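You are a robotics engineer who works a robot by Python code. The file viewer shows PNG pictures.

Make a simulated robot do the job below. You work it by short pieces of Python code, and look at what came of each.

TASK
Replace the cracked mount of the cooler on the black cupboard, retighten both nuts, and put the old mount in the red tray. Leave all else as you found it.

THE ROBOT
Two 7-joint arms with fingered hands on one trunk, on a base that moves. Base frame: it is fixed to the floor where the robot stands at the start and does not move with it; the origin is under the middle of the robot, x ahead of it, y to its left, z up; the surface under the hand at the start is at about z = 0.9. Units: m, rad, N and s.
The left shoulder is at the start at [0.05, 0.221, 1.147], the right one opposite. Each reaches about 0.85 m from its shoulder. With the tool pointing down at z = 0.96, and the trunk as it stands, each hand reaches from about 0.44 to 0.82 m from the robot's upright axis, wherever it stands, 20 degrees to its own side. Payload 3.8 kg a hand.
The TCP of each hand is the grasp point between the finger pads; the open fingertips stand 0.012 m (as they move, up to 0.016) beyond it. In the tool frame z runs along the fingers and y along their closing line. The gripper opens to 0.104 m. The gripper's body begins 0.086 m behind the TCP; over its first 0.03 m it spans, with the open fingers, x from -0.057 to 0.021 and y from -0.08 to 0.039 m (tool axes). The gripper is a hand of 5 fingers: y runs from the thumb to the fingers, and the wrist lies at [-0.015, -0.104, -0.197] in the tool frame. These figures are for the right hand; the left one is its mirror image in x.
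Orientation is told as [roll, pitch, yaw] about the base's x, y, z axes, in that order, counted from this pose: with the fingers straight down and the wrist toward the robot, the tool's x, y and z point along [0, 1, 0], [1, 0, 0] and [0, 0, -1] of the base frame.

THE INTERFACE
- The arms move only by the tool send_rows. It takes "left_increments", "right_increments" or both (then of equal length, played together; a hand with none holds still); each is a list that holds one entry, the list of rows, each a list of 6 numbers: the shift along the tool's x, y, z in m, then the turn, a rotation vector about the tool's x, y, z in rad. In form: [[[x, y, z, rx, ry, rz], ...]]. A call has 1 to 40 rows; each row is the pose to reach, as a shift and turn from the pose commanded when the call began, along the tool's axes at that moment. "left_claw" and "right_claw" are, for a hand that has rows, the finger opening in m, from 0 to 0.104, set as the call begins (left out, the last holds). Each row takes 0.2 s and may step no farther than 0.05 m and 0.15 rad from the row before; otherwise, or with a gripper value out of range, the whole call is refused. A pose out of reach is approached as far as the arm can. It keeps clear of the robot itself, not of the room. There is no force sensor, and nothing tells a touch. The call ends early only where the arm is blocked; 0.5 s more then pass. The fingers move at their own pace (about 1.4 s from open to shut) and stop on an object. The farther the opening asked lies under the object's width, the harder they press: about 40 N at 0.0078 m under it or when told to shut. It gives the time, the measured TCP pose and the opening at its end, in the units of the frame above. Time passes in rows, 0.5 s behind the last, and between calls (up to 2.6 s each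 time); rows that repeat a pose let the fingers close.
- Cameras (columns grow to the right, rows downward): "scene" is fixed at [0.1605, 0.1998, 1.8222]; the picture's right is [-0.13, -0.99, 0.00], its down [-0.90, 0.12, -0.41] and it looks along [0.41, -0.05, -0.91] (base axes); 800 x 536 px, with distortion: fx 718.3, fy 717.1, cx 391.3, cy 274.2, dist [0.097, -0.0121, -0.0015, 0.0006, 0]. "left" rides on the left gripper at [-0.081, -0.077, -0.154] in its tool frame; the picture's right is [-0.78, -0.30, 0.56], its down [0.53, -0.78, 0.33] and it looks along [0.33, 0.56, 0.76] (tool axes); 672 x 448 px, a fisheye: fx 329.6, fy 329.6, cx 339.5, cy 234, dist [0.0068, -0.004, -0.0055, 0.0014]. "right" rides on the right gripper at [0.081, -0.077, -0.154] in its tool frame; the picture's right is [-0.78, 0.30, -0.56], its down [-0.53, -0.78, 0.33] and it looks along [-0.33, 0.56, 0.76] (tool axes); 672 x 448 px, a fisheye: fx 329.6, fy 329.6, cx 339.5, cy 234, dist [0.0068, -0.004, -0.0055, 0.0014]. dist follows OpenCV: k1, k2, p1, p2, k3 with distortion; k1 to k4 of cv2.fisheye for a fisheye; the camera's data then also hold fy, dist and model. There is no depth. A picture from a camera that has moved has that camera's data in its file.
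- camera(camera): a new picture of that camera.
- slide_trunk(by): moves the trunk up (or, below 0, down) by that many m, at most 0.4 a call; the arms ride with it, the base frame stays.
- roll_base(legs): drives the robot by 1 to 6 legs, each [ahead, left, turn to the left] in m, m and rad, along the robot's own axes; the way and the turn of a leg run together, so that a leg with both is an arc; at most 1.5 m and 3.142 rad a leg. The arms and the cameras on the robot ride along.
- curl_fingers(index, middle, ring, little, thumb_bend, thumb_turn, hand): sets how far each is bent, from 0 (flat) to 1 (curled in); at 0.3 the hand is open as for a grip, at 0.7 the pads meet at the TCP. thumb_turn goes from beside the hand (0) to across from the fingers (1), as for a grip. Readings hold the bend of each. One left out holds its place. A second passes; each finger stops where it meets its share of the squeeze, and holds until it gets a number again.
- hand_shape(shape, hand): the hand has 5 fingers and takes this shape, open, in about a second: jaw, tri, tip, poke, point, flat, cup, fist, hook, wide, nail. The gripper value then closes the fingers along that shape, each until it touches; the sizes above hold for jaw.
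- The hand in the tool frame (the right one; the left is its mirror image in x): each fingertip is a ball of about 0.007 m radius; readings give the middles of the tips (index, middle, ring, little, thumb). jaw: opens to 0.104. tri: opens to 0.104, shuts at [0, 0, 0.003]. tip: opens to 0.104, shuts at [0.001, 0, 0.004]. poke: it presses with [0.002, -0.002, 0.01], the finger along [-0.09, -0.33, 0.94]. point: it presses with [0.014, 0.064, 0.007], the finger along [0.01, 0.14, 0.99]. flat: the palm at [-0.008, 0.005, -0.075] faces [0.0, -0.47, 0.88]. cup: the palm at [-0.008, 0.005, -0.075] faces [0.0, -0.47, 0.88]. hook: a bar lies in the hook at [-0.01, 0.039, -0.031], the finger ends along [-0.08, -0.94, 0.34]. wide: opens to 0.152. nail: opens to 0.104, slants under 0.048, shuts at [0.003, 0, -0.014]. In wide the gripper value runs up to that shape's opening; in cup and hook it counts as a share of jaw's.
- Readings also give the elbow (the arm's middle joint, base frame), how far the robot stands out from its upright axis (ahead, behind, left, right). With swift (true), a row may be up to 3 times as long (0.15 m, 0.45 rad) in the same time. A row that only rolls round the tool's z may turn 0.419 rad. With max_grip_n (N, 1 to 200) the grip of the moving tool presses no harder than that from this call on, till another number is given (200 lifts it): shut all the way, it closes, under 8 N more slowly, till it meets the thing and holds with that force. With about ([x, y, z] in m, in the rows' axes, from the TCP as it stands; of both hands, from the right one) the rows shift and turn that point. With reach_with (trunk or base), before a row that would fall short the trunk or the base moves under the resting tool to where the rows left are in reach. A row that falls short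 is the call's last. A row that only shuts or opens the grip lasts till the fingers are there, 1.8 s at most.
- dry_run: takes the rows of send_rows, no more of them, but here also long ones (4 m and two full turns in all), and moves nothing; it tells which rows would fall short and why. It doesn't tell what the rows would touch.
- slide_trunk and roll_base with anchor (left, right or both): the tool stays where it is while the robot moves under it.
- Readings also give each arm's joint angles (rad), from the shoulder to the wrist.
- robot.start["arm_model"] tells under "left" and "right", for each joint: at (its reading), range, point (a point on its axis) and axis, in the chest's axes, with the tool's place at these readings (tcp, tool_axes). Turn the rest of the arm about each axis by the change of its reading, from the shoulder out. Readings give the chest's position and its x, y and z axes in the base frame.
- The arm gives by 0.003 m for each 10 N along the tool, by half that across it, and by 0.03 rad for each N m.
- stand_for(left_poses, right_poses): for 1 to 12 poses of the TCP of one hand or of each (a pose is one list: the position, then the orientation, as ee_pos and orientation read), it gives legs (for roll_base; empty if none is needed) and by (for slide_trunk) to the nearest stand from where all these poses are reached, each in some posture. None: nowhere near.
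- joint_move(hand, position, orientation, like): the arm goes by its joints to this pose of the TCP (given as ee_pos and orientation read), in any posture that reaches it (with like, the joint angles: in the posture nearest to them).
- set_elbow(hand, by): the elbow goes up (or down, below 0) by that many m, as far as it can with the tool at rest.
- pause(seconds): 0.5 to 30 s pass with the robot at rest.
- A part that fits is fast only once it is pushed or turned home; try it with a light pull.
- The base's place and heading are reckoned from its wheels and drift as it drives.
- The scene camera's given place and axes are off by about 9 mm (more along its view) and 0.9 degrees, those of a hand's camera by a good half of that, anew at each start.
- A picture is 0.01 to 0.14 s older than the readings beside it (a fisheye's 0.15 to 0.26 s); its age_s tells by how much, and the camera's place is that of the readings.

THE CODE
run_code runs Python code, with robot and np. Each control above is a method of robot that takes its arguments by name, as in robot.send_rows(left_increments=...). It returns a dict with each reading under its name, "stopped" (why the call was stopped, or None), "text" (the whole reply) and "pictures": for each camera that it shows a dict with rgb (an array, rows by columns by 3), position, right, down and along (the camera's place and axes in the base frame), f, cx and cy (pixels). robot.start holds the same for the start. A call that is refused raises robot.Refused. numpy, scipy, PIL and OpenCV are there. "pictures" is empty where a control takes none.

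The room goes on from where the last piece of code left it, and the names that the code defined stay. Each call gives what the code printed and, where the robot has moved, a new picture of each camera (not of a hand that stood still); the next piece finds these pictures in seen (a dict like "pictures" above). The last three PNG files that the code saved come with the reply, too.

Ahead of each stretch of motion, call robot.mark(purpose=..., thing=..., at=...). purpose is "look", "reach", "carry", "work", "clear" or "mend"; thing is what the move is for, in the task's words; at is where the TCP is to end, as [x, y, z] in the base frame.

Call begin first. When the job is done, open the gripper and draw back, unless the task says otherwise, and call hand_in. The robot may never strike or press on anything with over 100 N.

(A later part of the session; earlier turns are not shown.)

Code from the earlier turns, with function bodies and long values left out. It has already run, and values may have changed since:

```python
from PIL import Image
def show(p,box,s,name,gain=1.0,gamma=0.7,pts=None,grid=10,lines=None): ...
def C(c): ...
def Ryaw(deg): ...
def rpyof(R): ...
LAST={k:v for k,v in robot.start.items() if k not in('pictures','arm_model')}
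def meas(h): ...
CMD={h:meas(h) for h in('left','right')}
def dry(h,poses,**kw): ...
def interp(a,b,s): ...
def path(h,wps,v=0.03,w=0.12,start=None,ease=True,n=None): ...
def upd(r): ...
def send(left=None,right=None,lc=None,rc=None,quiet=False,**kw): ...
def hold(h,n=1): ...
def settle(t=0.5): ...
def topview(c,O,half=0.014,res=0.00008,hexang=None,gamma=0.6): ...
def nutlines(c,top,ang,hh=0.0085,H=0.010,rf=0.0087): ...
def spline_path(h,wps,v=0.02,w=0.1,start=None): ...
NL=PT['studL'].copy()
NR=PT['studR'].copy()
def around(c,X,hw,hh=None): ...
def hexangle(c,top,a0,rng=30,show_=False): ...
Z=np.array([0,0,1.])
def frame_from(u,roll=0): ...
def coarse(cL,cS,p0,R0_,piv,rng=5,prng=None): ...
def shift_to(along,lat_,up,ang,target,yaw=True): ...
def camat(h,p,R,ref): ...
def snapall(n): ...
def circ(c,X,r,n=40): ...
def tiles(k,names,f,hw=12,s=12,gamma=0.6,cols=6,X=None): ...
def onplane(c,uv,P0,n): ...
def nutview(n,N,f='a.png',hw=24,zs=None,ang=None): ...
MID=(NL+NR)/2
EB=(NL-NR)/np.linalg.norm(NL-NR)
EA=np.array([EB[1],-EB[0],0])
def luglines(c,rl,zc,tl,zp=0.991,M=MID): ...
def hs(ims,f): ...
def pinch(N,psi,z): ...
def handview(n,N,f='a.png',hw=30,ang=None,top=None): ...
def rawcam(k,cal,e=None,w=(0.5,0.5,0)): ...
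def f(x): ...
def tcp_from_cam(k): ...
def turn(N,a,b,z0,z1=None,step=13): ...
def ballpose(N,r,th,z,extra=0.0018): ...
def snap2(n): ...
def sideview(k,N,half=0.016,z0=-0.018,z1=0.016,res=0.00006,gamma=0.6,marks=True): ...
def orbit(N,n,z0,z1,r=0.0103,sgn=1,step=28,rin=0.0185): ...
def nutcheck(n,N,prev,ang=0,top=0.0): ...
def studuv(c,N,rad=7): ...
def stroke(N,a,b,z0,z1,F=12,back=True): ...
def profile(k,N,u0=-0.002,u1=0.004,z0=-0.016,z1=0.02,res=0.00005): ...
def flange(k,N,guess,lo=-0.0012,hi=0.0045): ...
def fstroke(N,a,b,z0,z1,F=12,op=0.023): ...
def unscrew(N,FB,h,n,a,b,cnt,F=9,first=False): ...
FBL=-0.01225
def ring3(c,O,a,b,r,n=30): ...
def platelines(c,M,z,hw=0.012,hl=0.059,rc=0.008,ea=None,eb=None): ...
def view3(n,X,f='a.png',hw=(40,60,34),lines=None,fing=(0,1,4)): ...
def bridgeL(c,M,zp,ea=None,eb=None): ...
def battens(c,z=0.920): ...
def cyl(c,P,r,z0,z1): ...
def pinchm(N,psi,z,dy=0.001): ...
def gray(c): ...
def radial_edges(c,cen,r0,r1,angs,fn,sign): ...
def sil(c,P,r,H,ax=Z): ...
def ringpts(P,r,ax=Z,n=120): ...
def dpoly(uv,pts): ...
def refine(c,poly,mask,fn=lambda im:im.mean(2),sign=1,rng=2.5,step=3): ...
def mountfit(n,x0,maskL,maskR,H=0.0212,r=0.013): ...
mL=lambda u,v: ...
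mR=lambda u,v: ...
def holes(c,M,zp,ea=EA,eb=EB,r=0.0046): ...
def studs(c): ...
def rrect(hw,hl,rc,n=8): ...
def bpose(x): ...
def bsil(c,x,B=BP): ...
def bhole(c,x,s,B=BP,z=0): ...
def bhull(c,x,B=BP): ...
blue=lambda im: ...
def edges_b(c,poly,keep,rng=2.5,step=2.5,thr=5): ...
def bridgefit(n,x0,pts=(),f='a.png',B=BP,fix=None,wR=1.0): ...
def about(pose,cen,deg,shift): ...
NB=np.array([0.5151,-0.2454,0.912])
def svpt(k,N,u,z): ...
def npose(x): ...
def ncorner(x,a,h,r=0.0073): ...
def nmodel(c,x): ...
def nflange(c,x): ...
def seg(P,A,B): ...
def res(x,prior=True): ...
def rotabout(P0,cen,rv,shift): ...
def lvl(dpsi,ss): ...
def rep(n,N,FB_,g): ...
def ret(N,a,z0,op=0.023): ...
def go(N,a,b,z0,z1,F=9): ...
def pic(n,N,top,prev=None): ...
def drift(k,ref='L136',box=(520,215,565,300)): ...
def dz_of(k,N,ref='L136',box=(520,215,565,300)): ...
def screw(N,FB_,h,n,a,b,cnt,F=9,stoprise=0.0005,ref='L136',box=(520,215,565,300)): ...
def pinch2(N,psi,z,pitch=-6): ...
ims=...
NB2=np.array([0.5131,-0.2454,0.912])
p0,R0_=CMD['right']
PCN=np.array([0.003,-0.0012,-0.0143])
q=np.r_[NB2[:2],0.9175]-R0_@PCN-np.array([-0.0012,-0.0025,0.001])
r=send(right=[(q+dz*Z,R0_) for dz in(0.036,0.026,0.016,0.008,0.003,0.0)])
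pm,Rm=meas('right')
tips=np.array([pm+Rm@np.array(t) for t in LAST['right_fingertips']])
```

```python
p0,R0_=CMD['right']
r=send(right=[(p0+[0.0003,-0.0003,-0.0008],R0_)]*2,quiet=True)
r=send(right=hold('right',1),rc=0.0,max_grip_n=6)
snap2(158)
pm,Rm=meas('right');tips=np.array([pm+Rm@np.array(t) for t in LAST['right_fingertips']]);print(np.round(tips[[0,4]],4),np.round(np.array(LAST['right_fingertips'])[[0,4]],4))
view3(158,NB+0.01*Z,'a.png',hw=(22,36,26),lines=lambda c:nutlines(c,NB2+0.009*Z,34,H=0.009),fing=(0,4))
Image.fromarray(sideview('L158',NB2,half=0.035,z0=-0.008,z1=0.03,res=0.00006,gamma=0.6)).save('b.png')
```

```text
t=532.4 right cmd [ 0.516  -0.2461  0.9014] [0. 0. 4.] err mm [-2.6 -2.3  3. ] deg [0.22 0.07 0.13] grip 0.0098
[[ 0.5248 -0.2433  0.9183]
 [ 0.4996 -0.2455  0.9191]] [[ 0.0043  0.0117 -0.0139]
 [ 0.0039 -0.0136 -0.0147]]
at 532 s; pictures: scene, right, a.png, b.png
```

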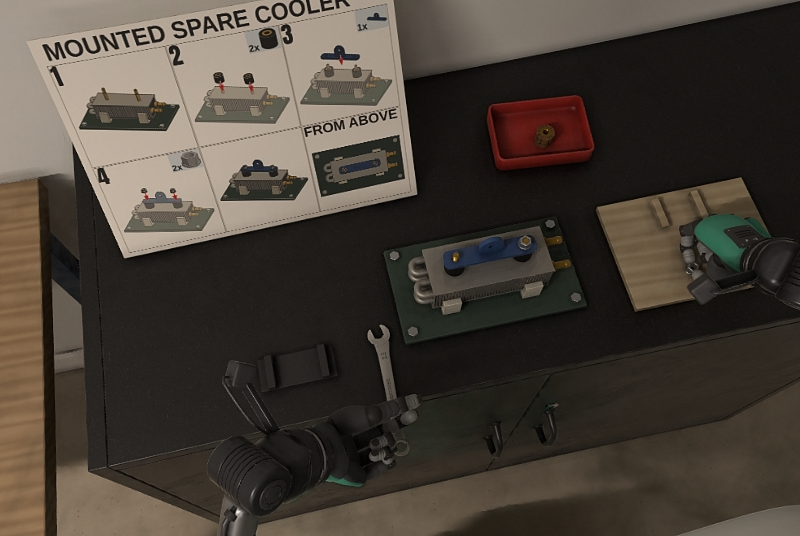

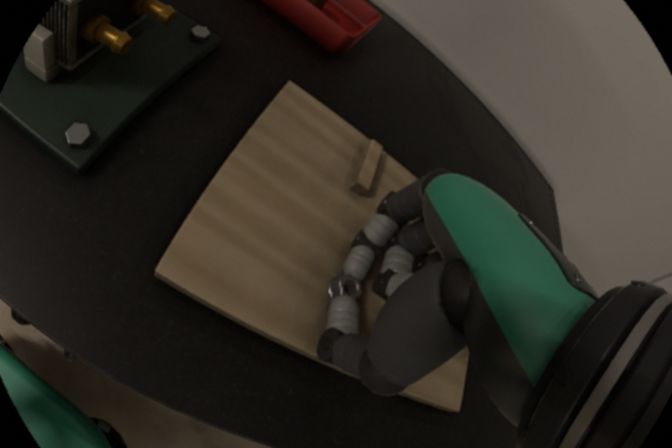

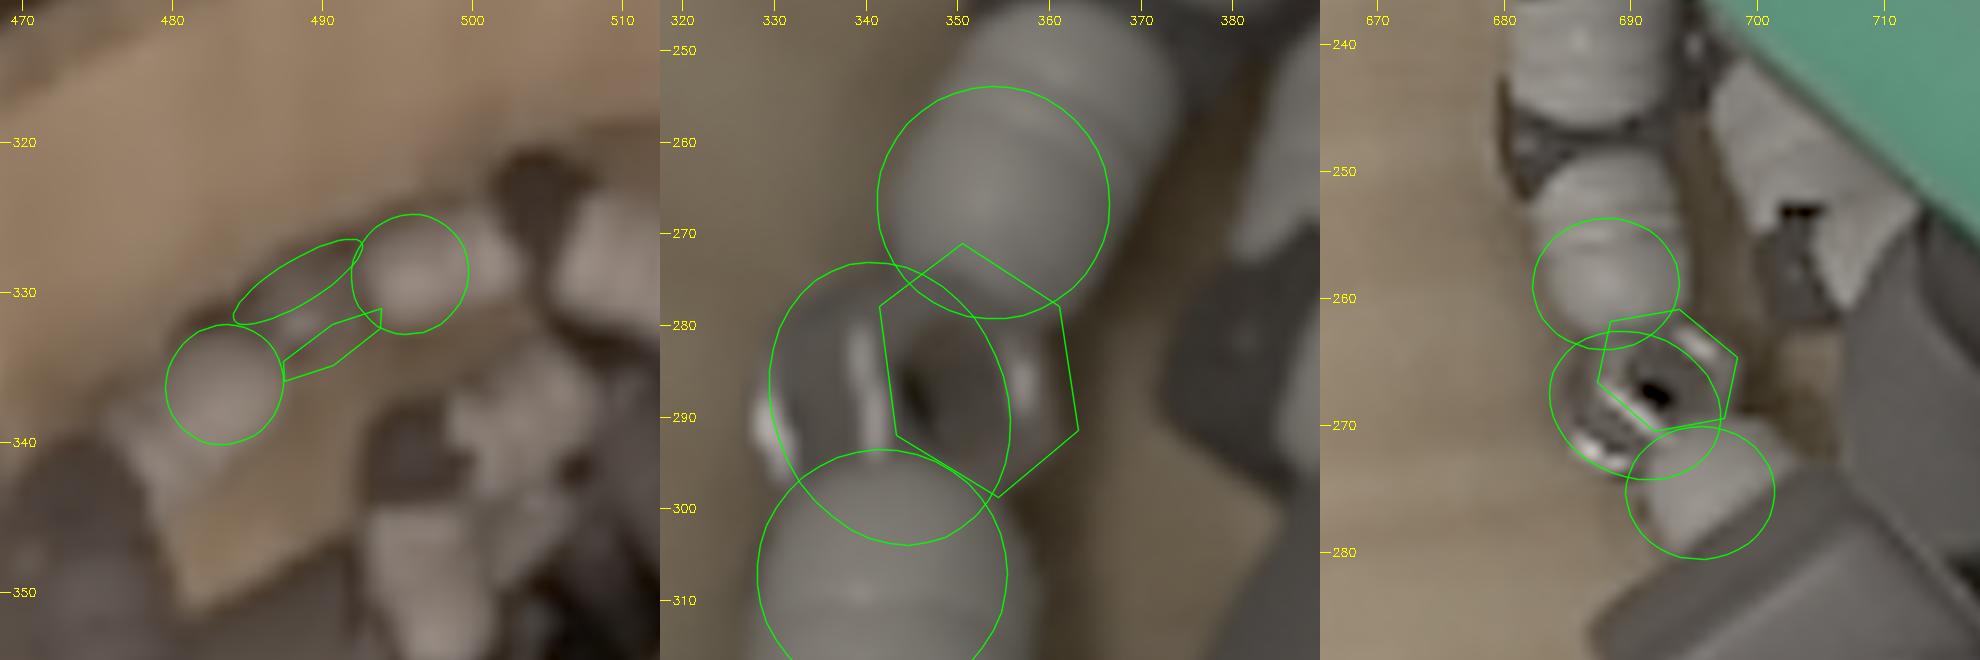

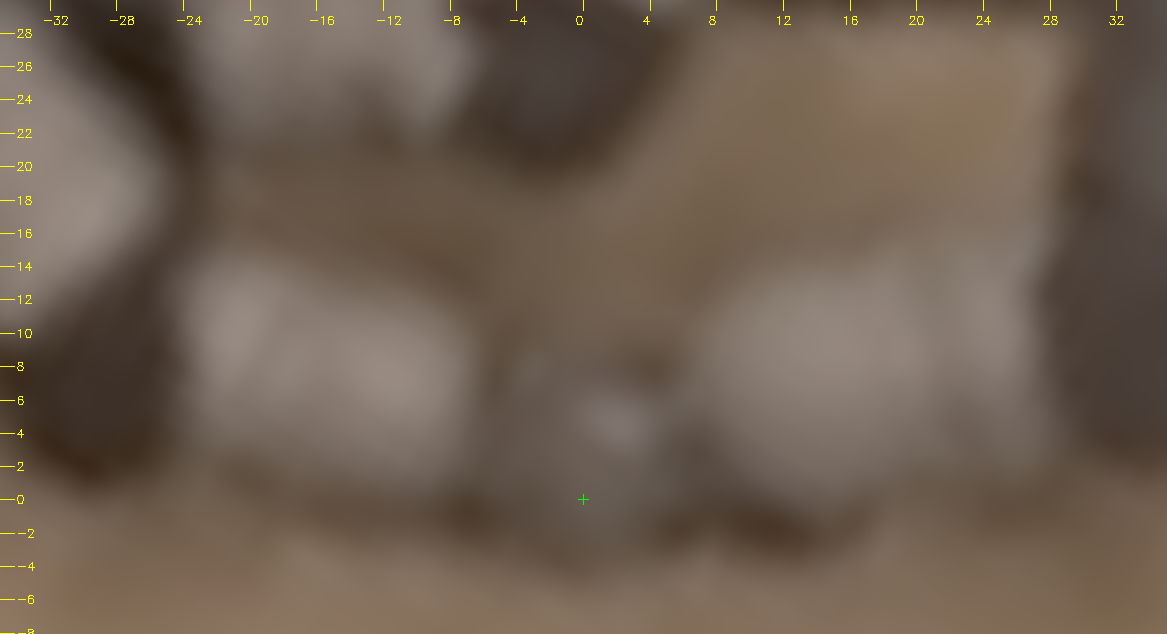

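```python
p0,R0_=CMD['right']
robot.mark(purpose='carry',thing='left nut onto its stud',at=[0.534,0.076,0.989])
r=send(right=[(p0+dz*Z,R0_) for dz in(0.002,0.005,0.011,0.019,0.027)])
print(np.round(np.array(LAST['right_fingertips'])[[0,4]],4))
snap2(159)
ims=[show(C(k),(315,250,375,320),8,None,gamma=0.6,gain=1.3) for k in('R158','R159')]+[sideview('L159',NB2+0.026*Z,half=0.025,z0=-0.016,z1=0.0232,res=0.00007,gamma=0.6)[:560]]
hs(ims,'a.png')
```

```text
t=533.9 right cmd [ 0.516  -0.2461  0.9284] [0. 0. 4.] err mm [-1.6 -1.8  1.3] deg [0.22 0.19 0.12] grip 0.0098
[[ 0.0029  0.0112 -0.013 ]
 [ 0.0039 -0.0136 -0.0147]]
at 534 s; pictures: scene, right, a.png
```

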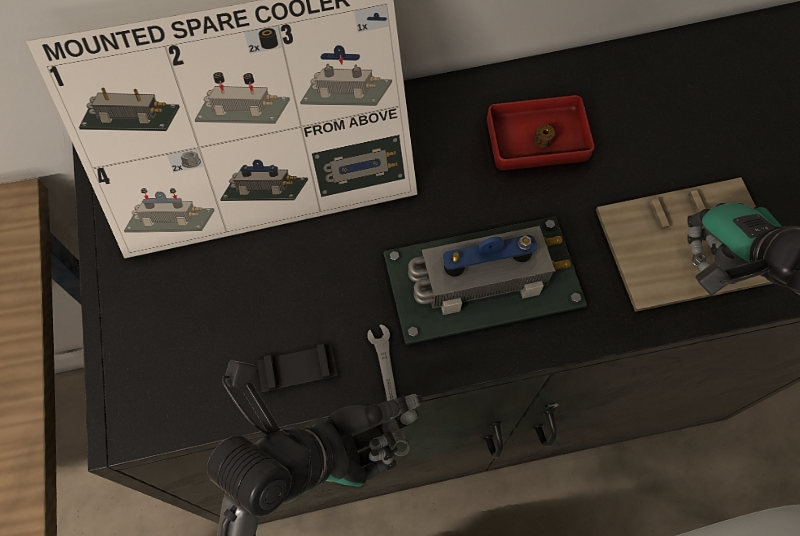

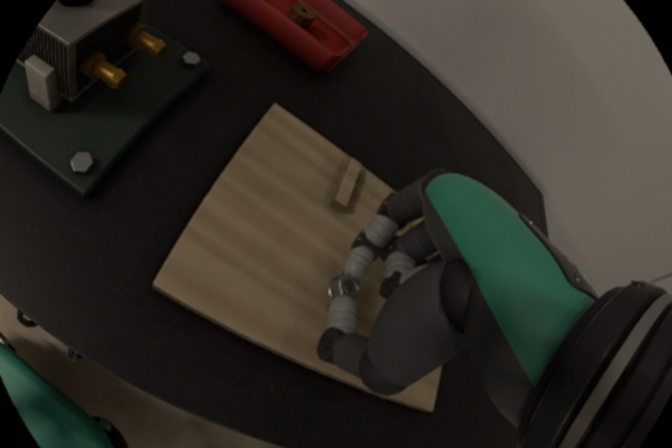

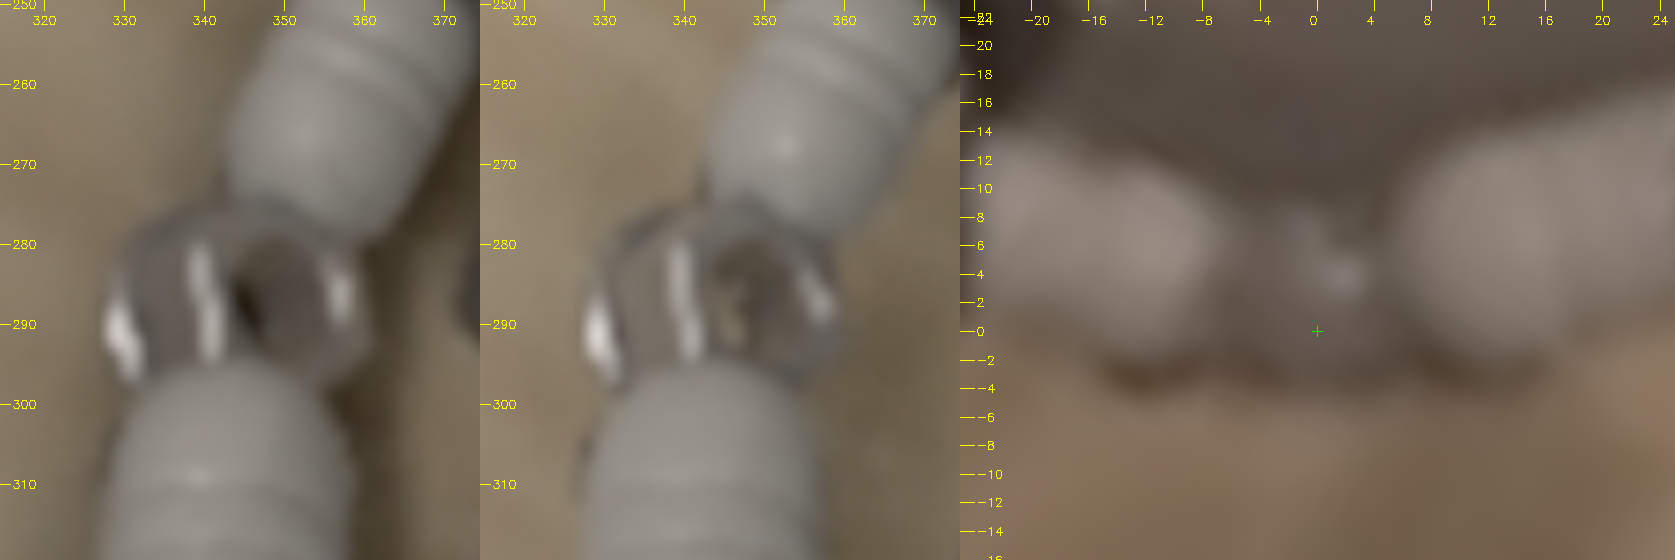

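```python
NH_=np.array([0.0038,-0.0009,-0.0068])
def nailpose(N,psi,zb):
    R=Ryaw(psi);return np.r_[N[:2],zb]-R@NH_-np.array([-0.0012,-0.002,0.001]),R
HN=nailpose(NL,46,1.0042)
p0,R0_=CMD['right']
wps=[(np.array([0.518,-0.225,0.975]),Ryaw(7)),(np.array([0.524,-0.13,1.025]),Ryaw(18)),(np.array([0.533,0.0,1.038]),Ryaw(36)),(HN[0]+[0,-0.018,0.036],Ryaw(44)),(HN[0]+[0,-0.002,0.016],Ryaw(46)),HN]
ps=spline_path('right',wps,v=0.025,w=0.1)
for p,R in ps: print(np.round(p,4),round(np.degrees(rpyof(R))[2],1))
print(dry('right',ps)['text'].split('\n')[0])
r=send(right=ps);settle(0.5)
snap2(160)
print(np.round(np.array(LAST['right_fingertips'])[[0,4]],4),np.round(meas('right')[0],4))
pm2,Rm2=meas('right');pn2=pm2+Rm2@NH_;print('nut predicted',np.round((pn2-NL)*1e3,1))
xn2=np.r_[pn2,0,0,46]
ims=[]
for k,hw in(('L160',20),('R160',28),('S160',14)):
    c=C(k);ims.append(show(c,around(c,NL+0.004*Z,hw),330/hw,None,gamma=0.7,gain=1.4,grid=5,lines=nmodel(c,xn2)+[ring3(c,NL-0.0098*Z,EA,EB,0.004)]))
hs(ims,'a.png')
Image.fromarray(sideview('L160',NL,half=0.022,z0=-0.014,z1=0.022,res=0.00005,gamma=0.55)).save('b.png')
```

```text
[ 0.5162 -0.2444  0.9347] 4.4
[ 0.5169 -0.238   0.9529] 5.4
[ 0.5179 -0.2264  0.9732] 6.8
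[ 0.519  -0.2106  0.9886] 9.2
[ 0.5204 -0.1898  1.0026] 11.7
[ 0.5218 -0.166   1.0141] 14.3
[ 0.5233 -0.1416  1.0224] 16.8
[ 0.5248 -0.1183  1.027 ] 19.7
[ 0.5264 -0.0945  1.0307] 23.1
[ 0.528  -0.0701  1.0338] 26.4
[ 0.5298 -0.0453  1.0361] 29.8
[ 0.5315 -0.0205  1.0376] 33.2
[0.5333 0.004  1.038 ] 36.5
[0.5357 0.0301 1.0367] 39.8
[0.5374 0.054  1.0336] 43.1
[0.5375 0.0723 1.02  ] 45.4
[0.5375 0.0771 1.0027] 46.0
[0.5375 0.0774 0.9964] 46.0
every row is in reach
t=537.8 right cmd [0.5375 0.0774 0.9964] [ 0.  0. 46.] err mm [-1.3 -2.1  0.9] deg [ 0.    0.   -0.22] grip 0.0097
[[ 0.0029  0.0112 -0.013 ]
 [ 0.0024 -0.0144 -0.0155]] [0.5358 0.0745 0.9979]
nut predicted [-0.5 -0.9  3.9]
at 538 s; pictures: scene, right, a.png, b.png
```

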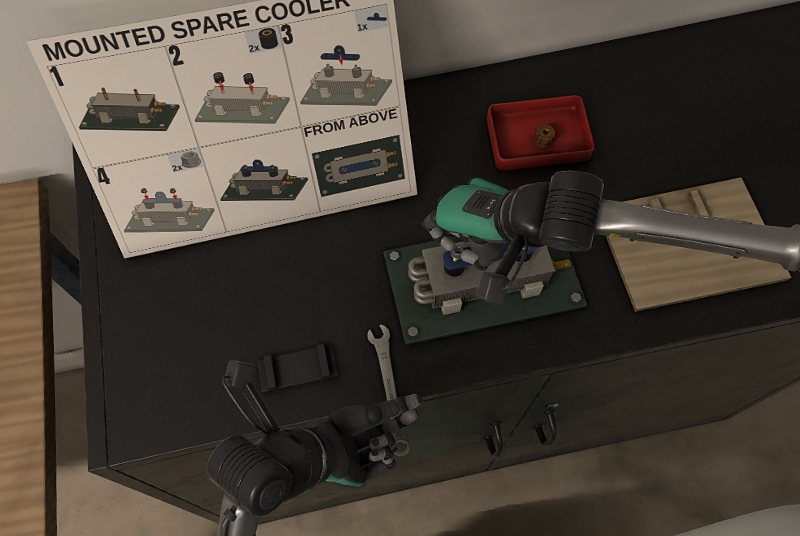

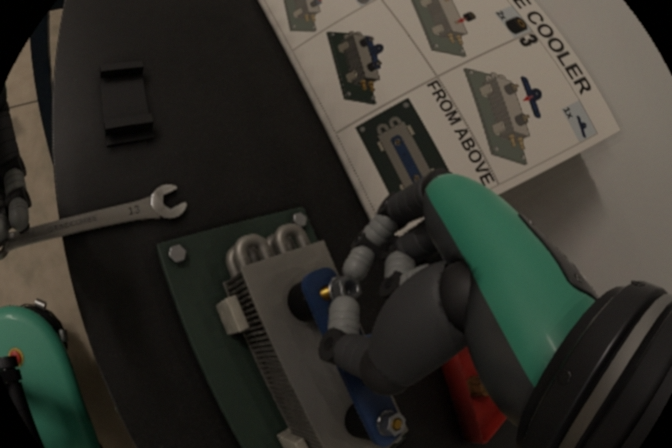

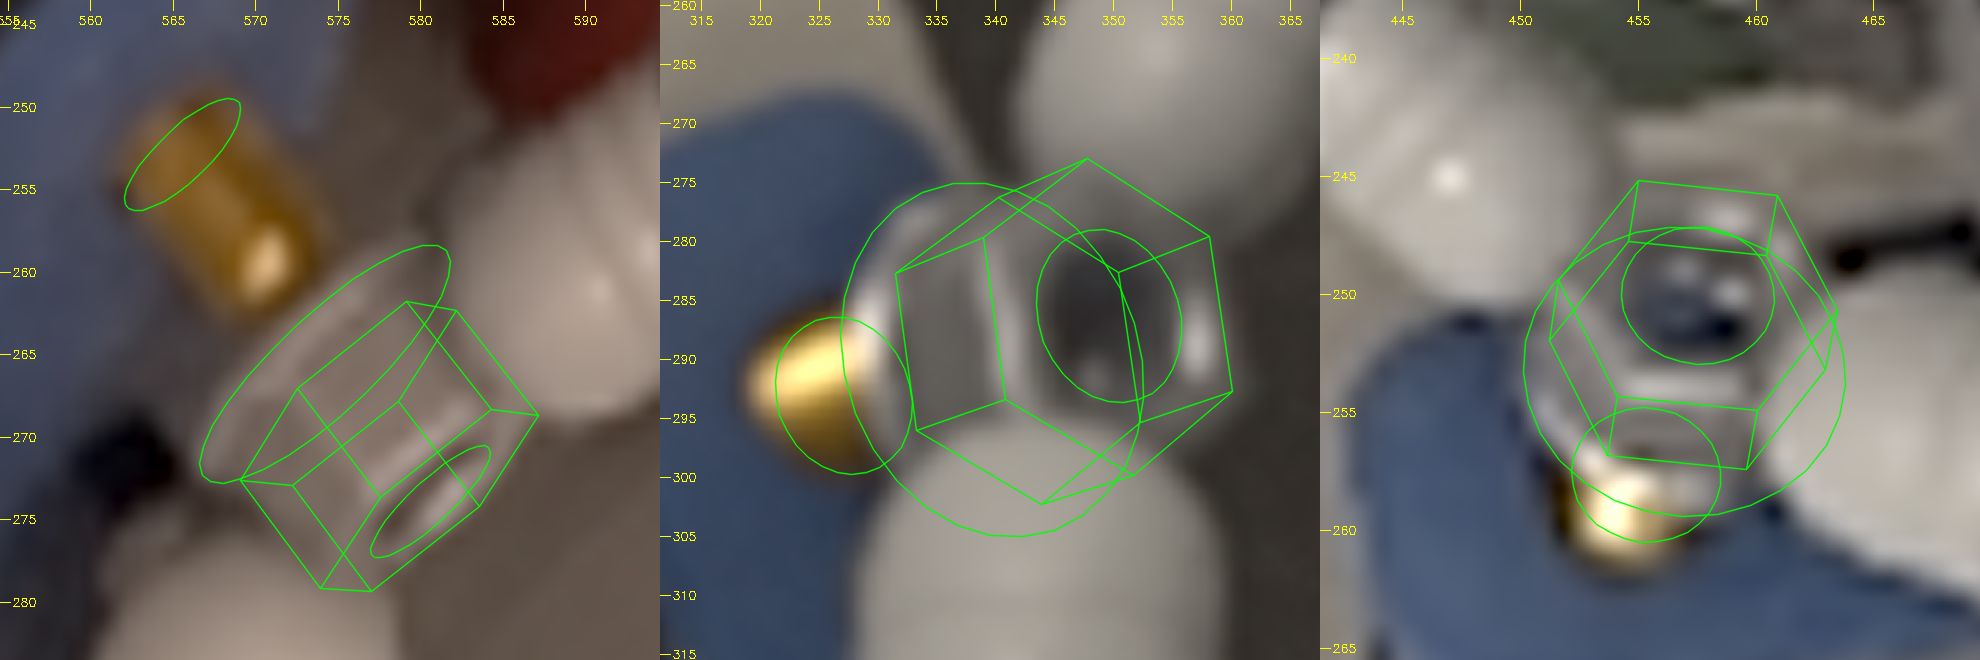

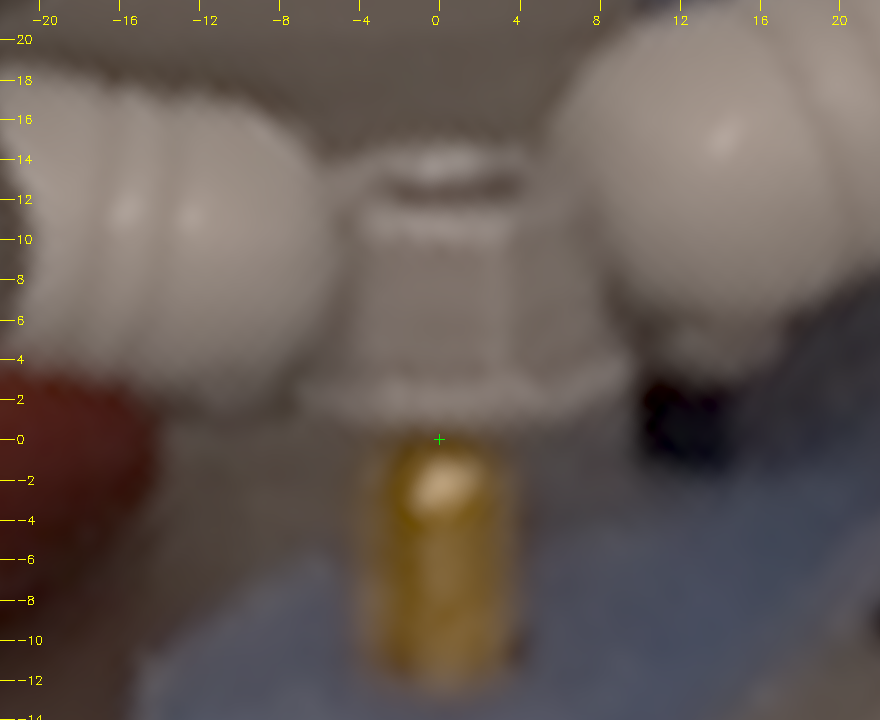

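```python
c=C('R160')
show(c,(275,255,415,448),6,'a.png',gamma=0.55,lines=[platelines(c,MID,0.991,hl=0.06),platelines(c,MID,0.985,hl=0.06),ring3(c,np.r_[NL[:2],0.9632],EA,EB,0.013),ring3(c,np.r_[NR[:2],0.9632],EA,EB,0.013),ring3(c,NR,EA,EB,0.0036),ring3(c,NL-0.0098*Z,EA,EB,0.004)])
c=C('S160')
show(c,(435,235,485,285),20,'b.png',gamma=0.55,lines=[platelines(c,MID,0.991,hl=0.06),ring3(c,np.r_[NL[:2],0.9632],EA,EB,0.013),ring3(c,NL-0.0098*Z,EA,EB,0.004)]+nmodel(c,xn2)[-2:])
c=C('S130');show(c,(435,235,485,285),20,'c.png',gamma=0.55,lines=[platelines(c,MID,0.991,hl=0.06),ring3(c,np.r_[NL[:2],0.9632],EA,EB,0.013),ring3(c,NL-0.0098*Z,EA,EB,0.004),ring3(c,NL,EA,EB,0.0036)])
```

```text
at 538 s; pictures: a.png, b.png, c.png
```

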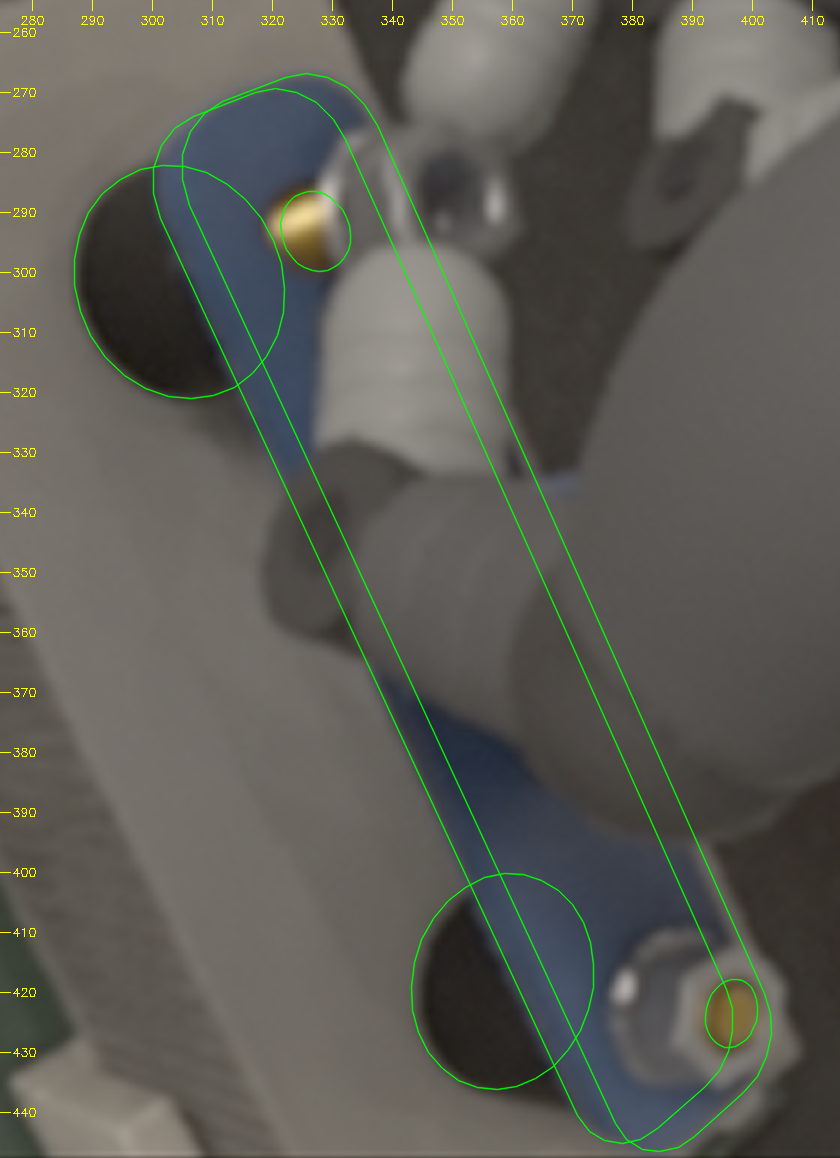

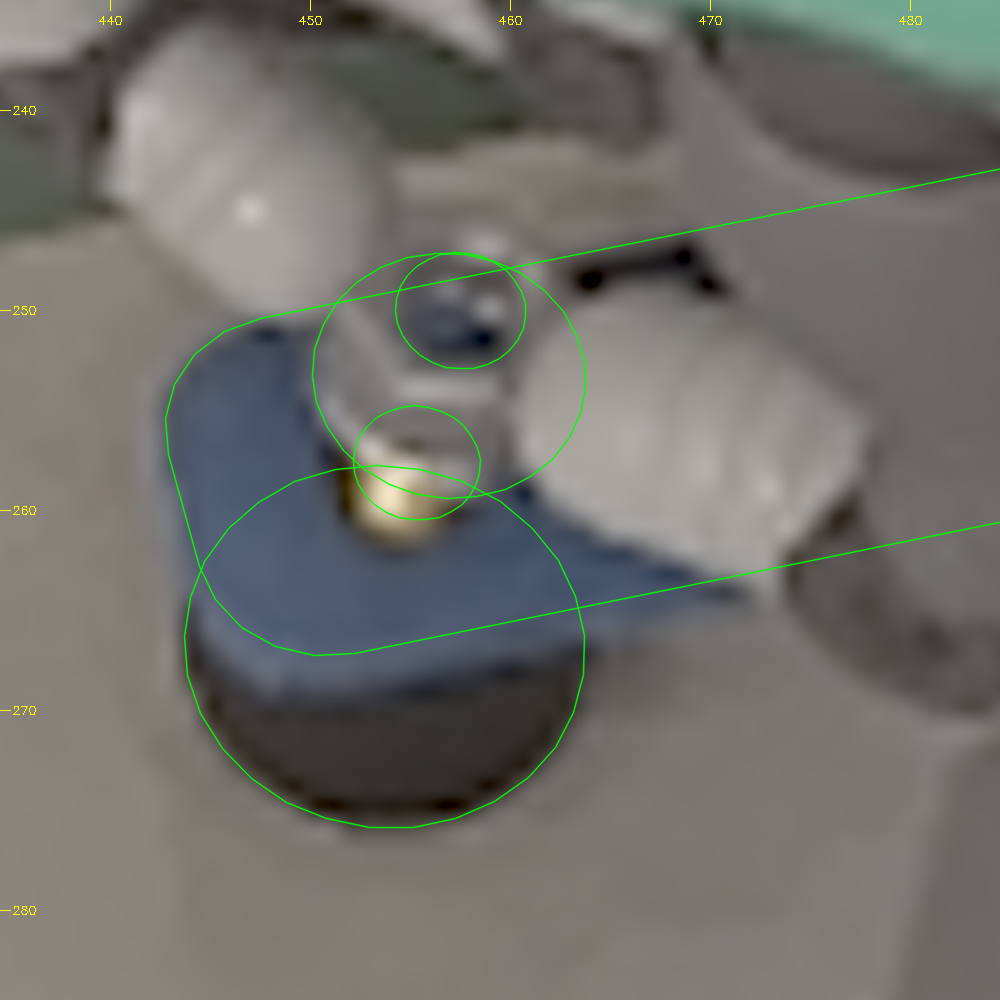

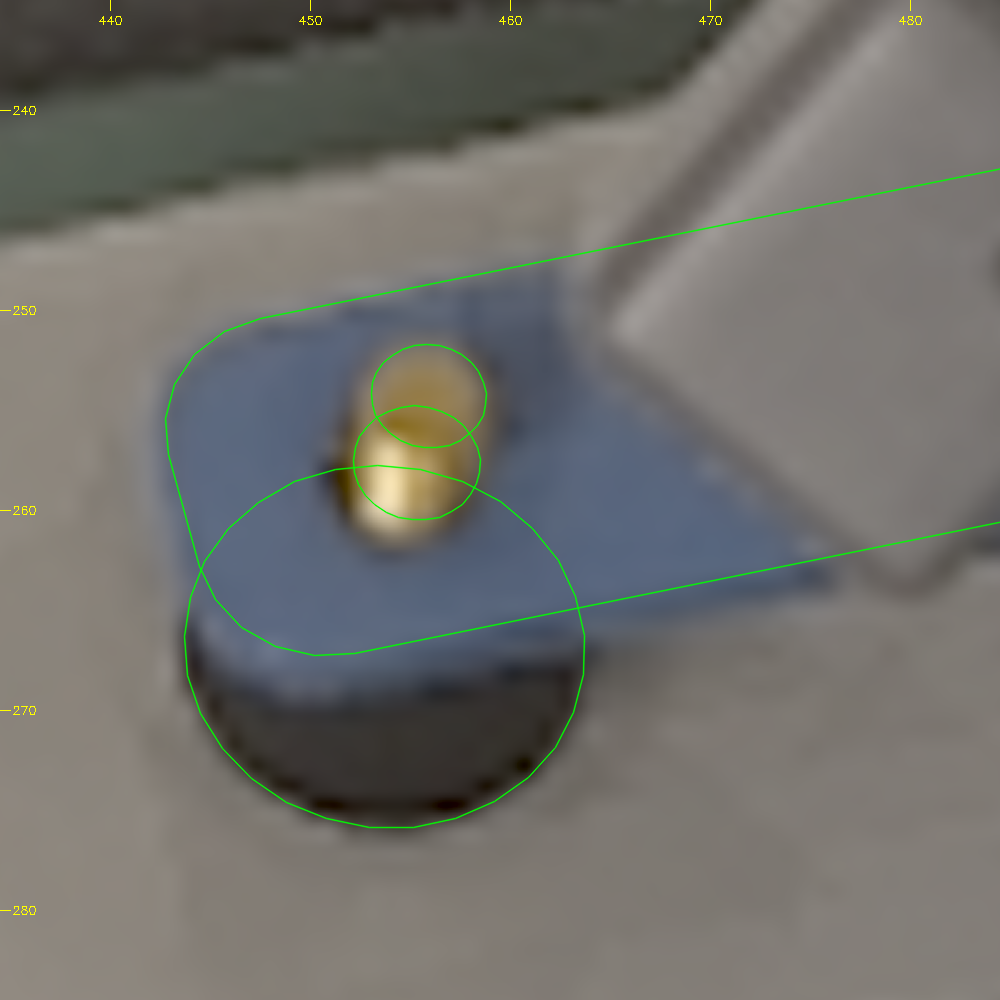

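```python
p0,R0_=CMD['right']
r=send(right=[(p0+np.array([0.0003,0.0009,0])+dz*Z,R0_) for dz in(-0.001,-0.0028,-0.0046,-0.0064,-0.008,-0.0092)]);settle(0.5)
snap2(161)
print(np.round(np.array(LAST['right_fingertips'])[[0,4]],4),np.round((meas('right')[0]-CMD['right'][0])*1e3,1))
pm2,Rm2=meas('right');pn2=pm2+Rm2@NH_;print('nut predicted',np.round((pn2-NL)*1e3,1))
hs([sideview(k,NL,half=0.018,z0=-0.016,z1=0.016,res=0.00006,gamma=0.55) for k in('L161','L98','L99')],'b.png')
```

```text
t=539.8 right cmd [0.5378 0.0783 0.9872] [ 0.  0. 46.] err mm [-2.  -2.5  3.4] deg [ 0.08 -0.08 -0.22] grip 0.0097
[[ 0.0029  0.0112 -0.013 ]
 [ 0.0024 -0.0144 -0.0155]] [-2.1 -2.5  3.3]
nut predicted [-0.6  0.4 -3.5]
at 540 s; pictures: scene, right, b.png
```

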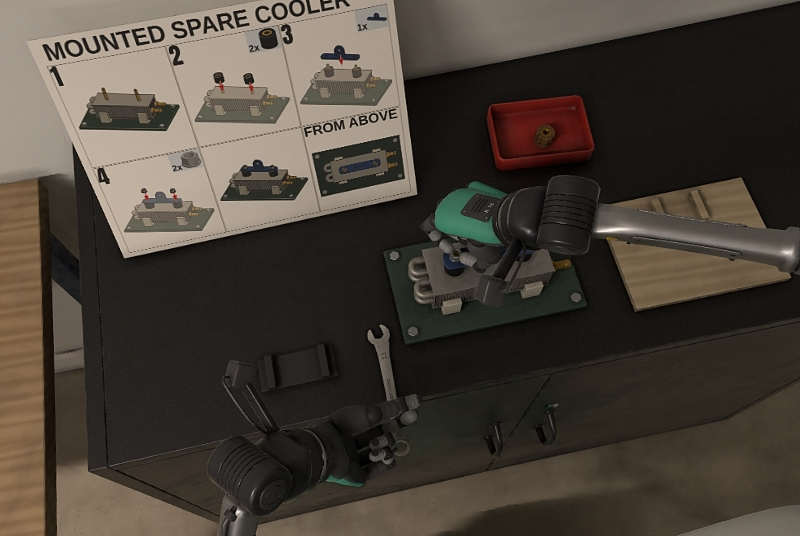

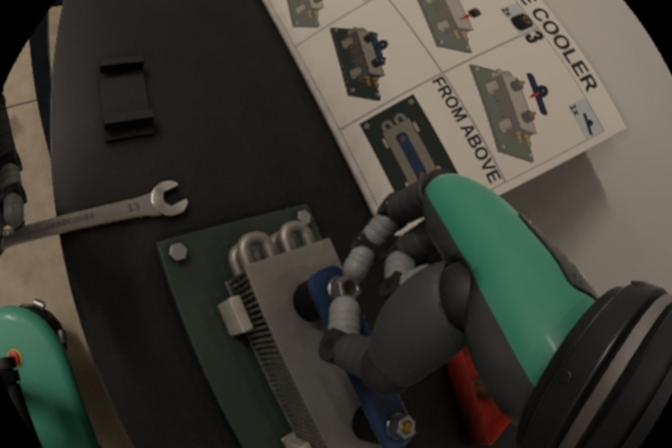

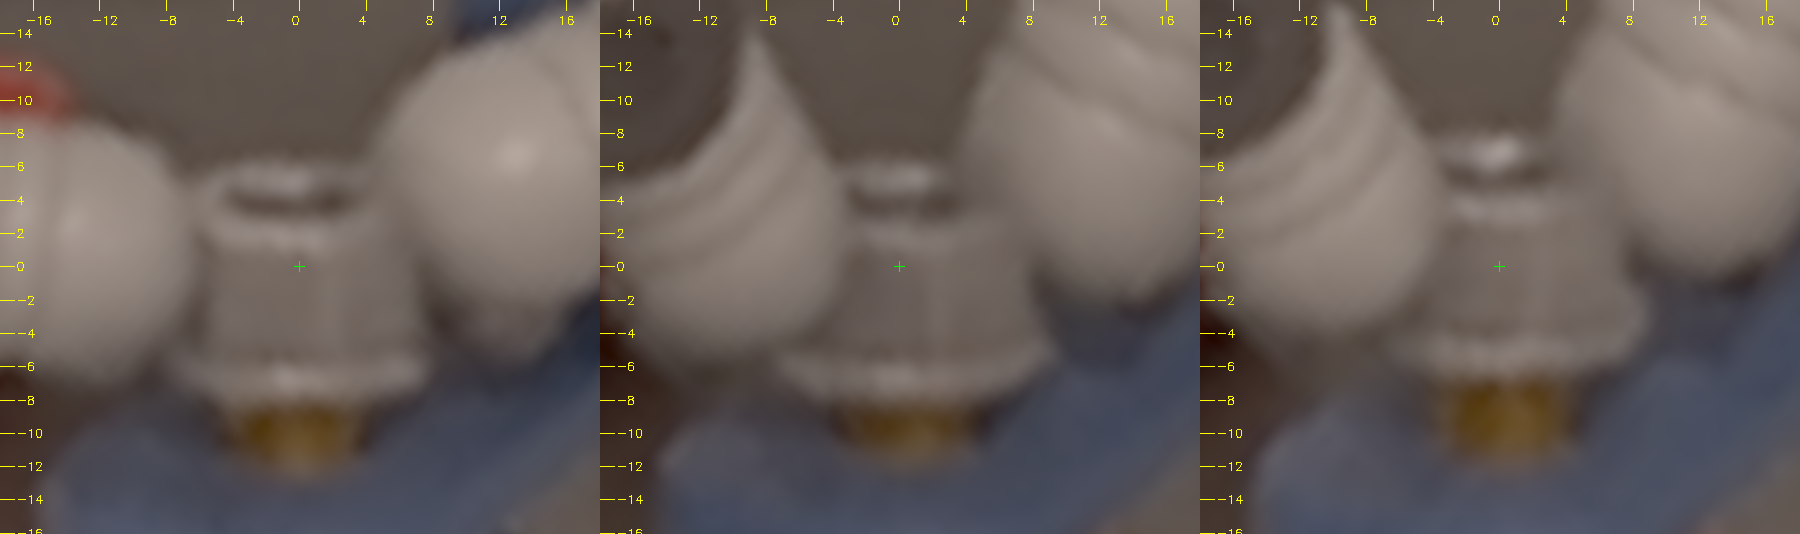

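```python
P0=CMD['right'];P1=pinch(NL,52,1.0055)
robot.mark(purpose='reach',thing='left nut, grip for turning',at=[float(x) for x in pinch(NL,52,0.9998)[0]])
r=send(right=[(P0[0]+0.002*Z,P0[1]),(P0[0]+0.003*Z,P0[1])]+[interp((P0[0]+0.003*Z,P0[1]),P1,s) for s in(0.15,0.45,0.8,1)],rc=0.028)
r=robot.hand_shape(shape='tip',hand='right');upd(r)
r=send(right=[P1,P1,P1,pinch(NL,52,1.004),pinch(NL,52,1.0015),pinch(NL,52,0.9998)],rc=0.024)
snap2(162)
BOXL=(500,160,545,215)
for k in (86,88,89,90,91,92,93,94,95,96,97,98,99,161,162):
    dz=dz_of(f'L{k}',NL,box=BOXL);print(k,round(dz*1e3,2),round((flange(f'L{k}',NL,FBL,lo=-0.0015,hi=0.006)-dz-FBL)*1e3,2))
pic(162,NL,0.0035,161);print(hexangle(C('R162'),NL+0.0035*Z,30))
```

```text
t=542.0 right cmd [0.5341 0.079  1.0091] [ 0.  0. 52.] err mm [-2.4 -1.6  2.6] deg [ 0.05 -0.04 -0.03] grip 0.0279
t=546.1 right cmd [0.5341 0.079  1.0034] [ 0.  0. 52.] err mm [-2.  -1.3  2. ] deg [ 0.05 -0.04 -0.03] grip 0.0252
86 0.39 2.91
88 0.22 0.33
89 0.21 0.59
90 0.17 1.03
91 0.41 1.19
92 0.36 1.49
93 0.47 1.98
94 0.3 2.35
95 0.26 2.64
96 0.59 2.76
97 0.55 3.55
98 0.37 4.13
99 0.33 5.52
161 -0.05 4.5
162 0.01 4.44
23.0
at 546 s; pictures: scene, right, b.png
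```

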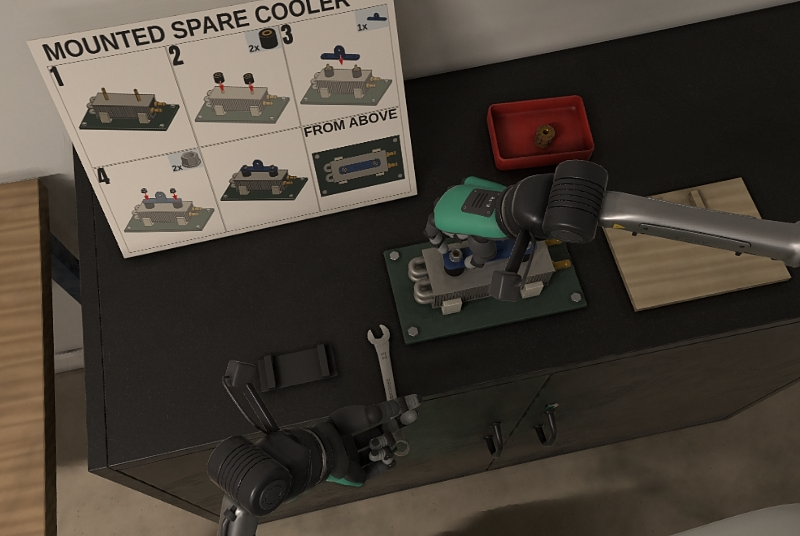

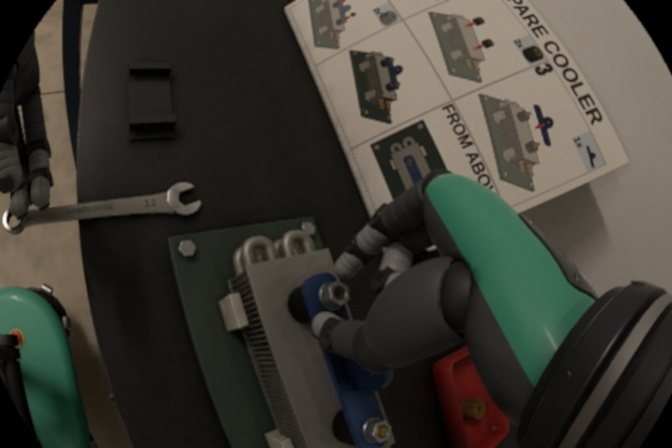

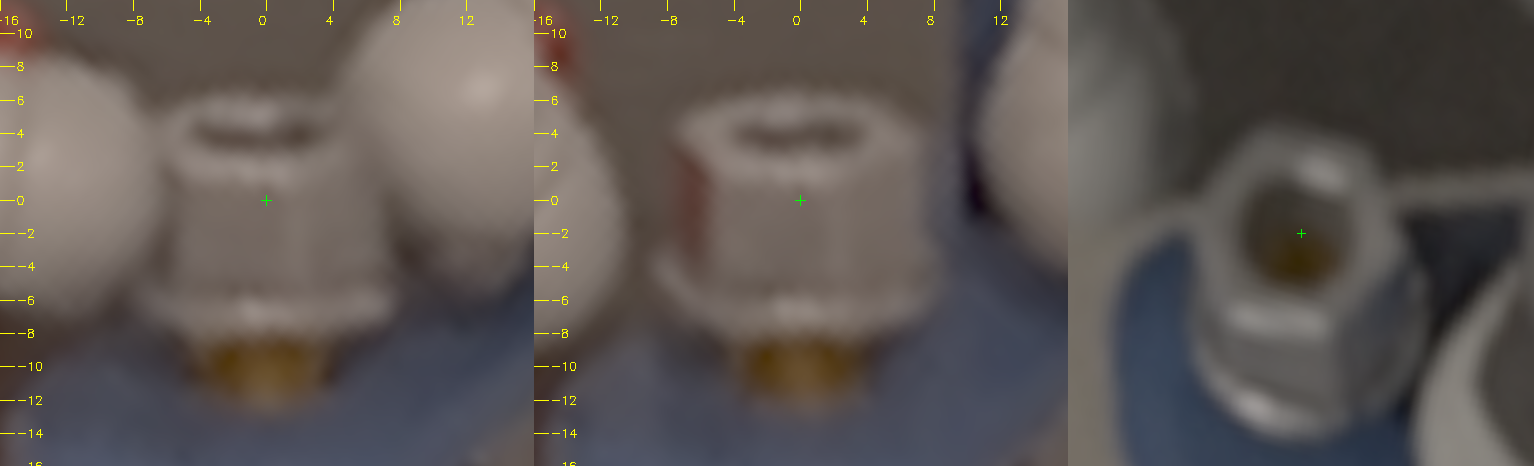

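```python
FBL2=FBL+0.0006
robot.mark(purpose='work',thing='left nut, screwed down by the fingers',at=[float(x) for x in pinch(NL,-57,0.9985)[0]])
hL_=FBL+0.00444
hL_,n=screw(NL,FBL2,hL_,162,53,-57,4,stoprise=-0.0003,box=BOXL)
pic(n,NL,hL_-FBL2-0.0005,162)
```

```text
end of stroke: width 0.0104 tips [ 11.2 -12.6] err [-1.6 -0.8  2.6]
163 552.1 rise 3.40 step -0.44 hex 5.0 drift -0.10
   end of stroke: width 0.0099 tips [ 10.6 -11.6] err [-1.7 -1.3  3.2]
164 557.7 rise 3.11 step -0.29 hex 48.0 drift -0.21
   end of stroke: width 0.0095 tips [ 10.5 -12. ] err [-2.  -3.   2.3]
165 563.7 rise 2.52 step -0.59 hex 42.0 drift -0.12
   end of stroke: width 0.0099 tips [ 12.  -13.1] err [-2.  -2.9  2.1]
166 569.7 rise 2.32 step -0.20 hex 11.0 drift -0.02
at 570 s; pictures: scene, right, b.png
```

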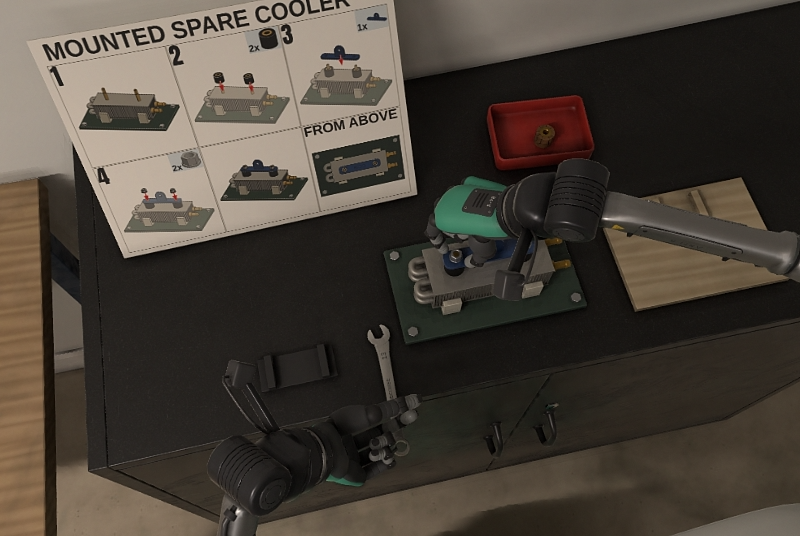

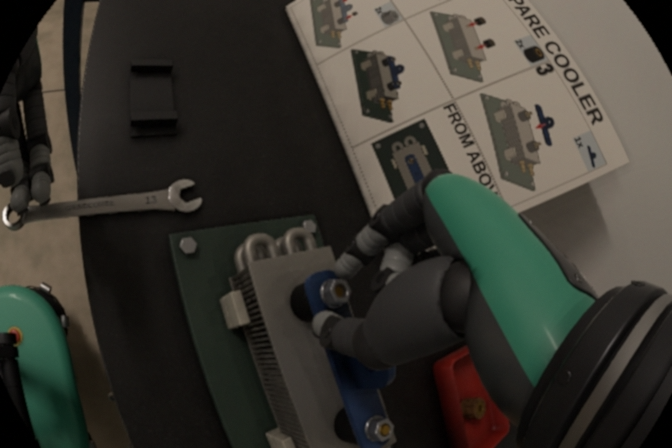

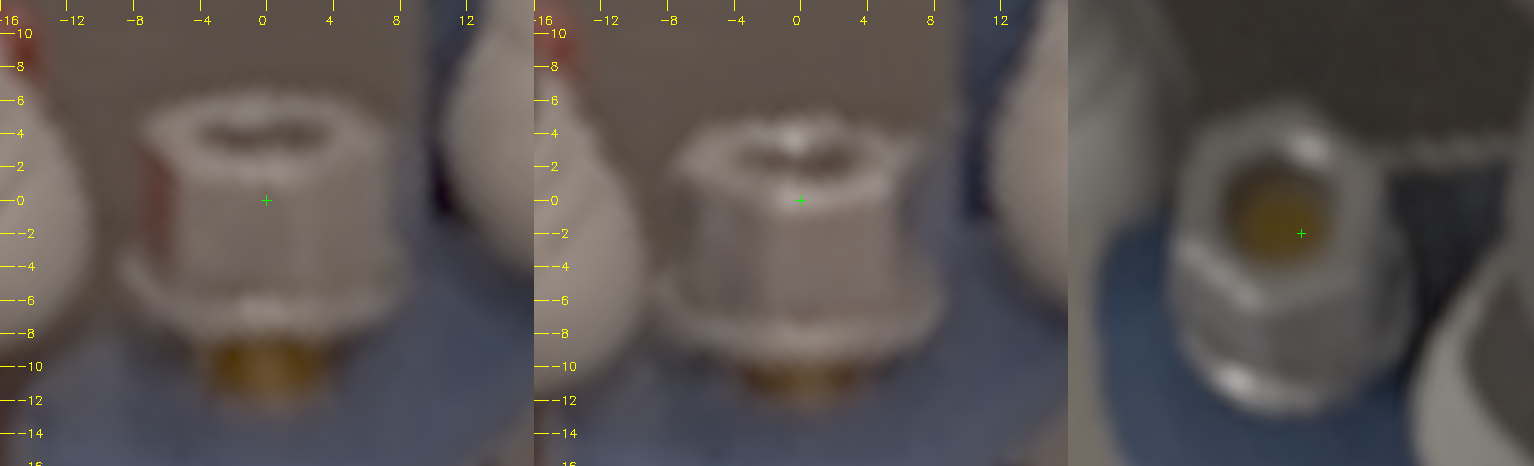

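```python
hL_,n=screw(NL,FBL2,hL_,n,53,-57,7,stoprise=-0.0002,box=BOXL)
pic(n,NL,hL_-FBL2-0.0005,166)
```

```text
end of stroke: width 0.0103 tips [ 11.9 -11.5] err [-2.  -2.3  2.3]
167 575.5 rise 1.82 step -0.50 hex 57.0 drift -0.07
   end of stroke: width 0.0063 tips [ 11.3 -12.2] err [-1.1 -1.5  2.6]
168 581.4 rise 1.42 step -0.40 hex 42.0 drift 0.03
   end of stroke: width 0.0113 tips [ 11.  -12.9] err [-1.5 -2.1  3.4]
169 587.3 rise 0.90 step -0.52 hex 40.0 drift 0.05
   end of stroke: width 0.0108 tips [ 10.8 -11.4] err [-1.8 -2.3  3.2]
170 593.1 rise 0.91 step 0.01 hex 59.0 drift -0.16
at 593 s; pictures: scene, b.png
```

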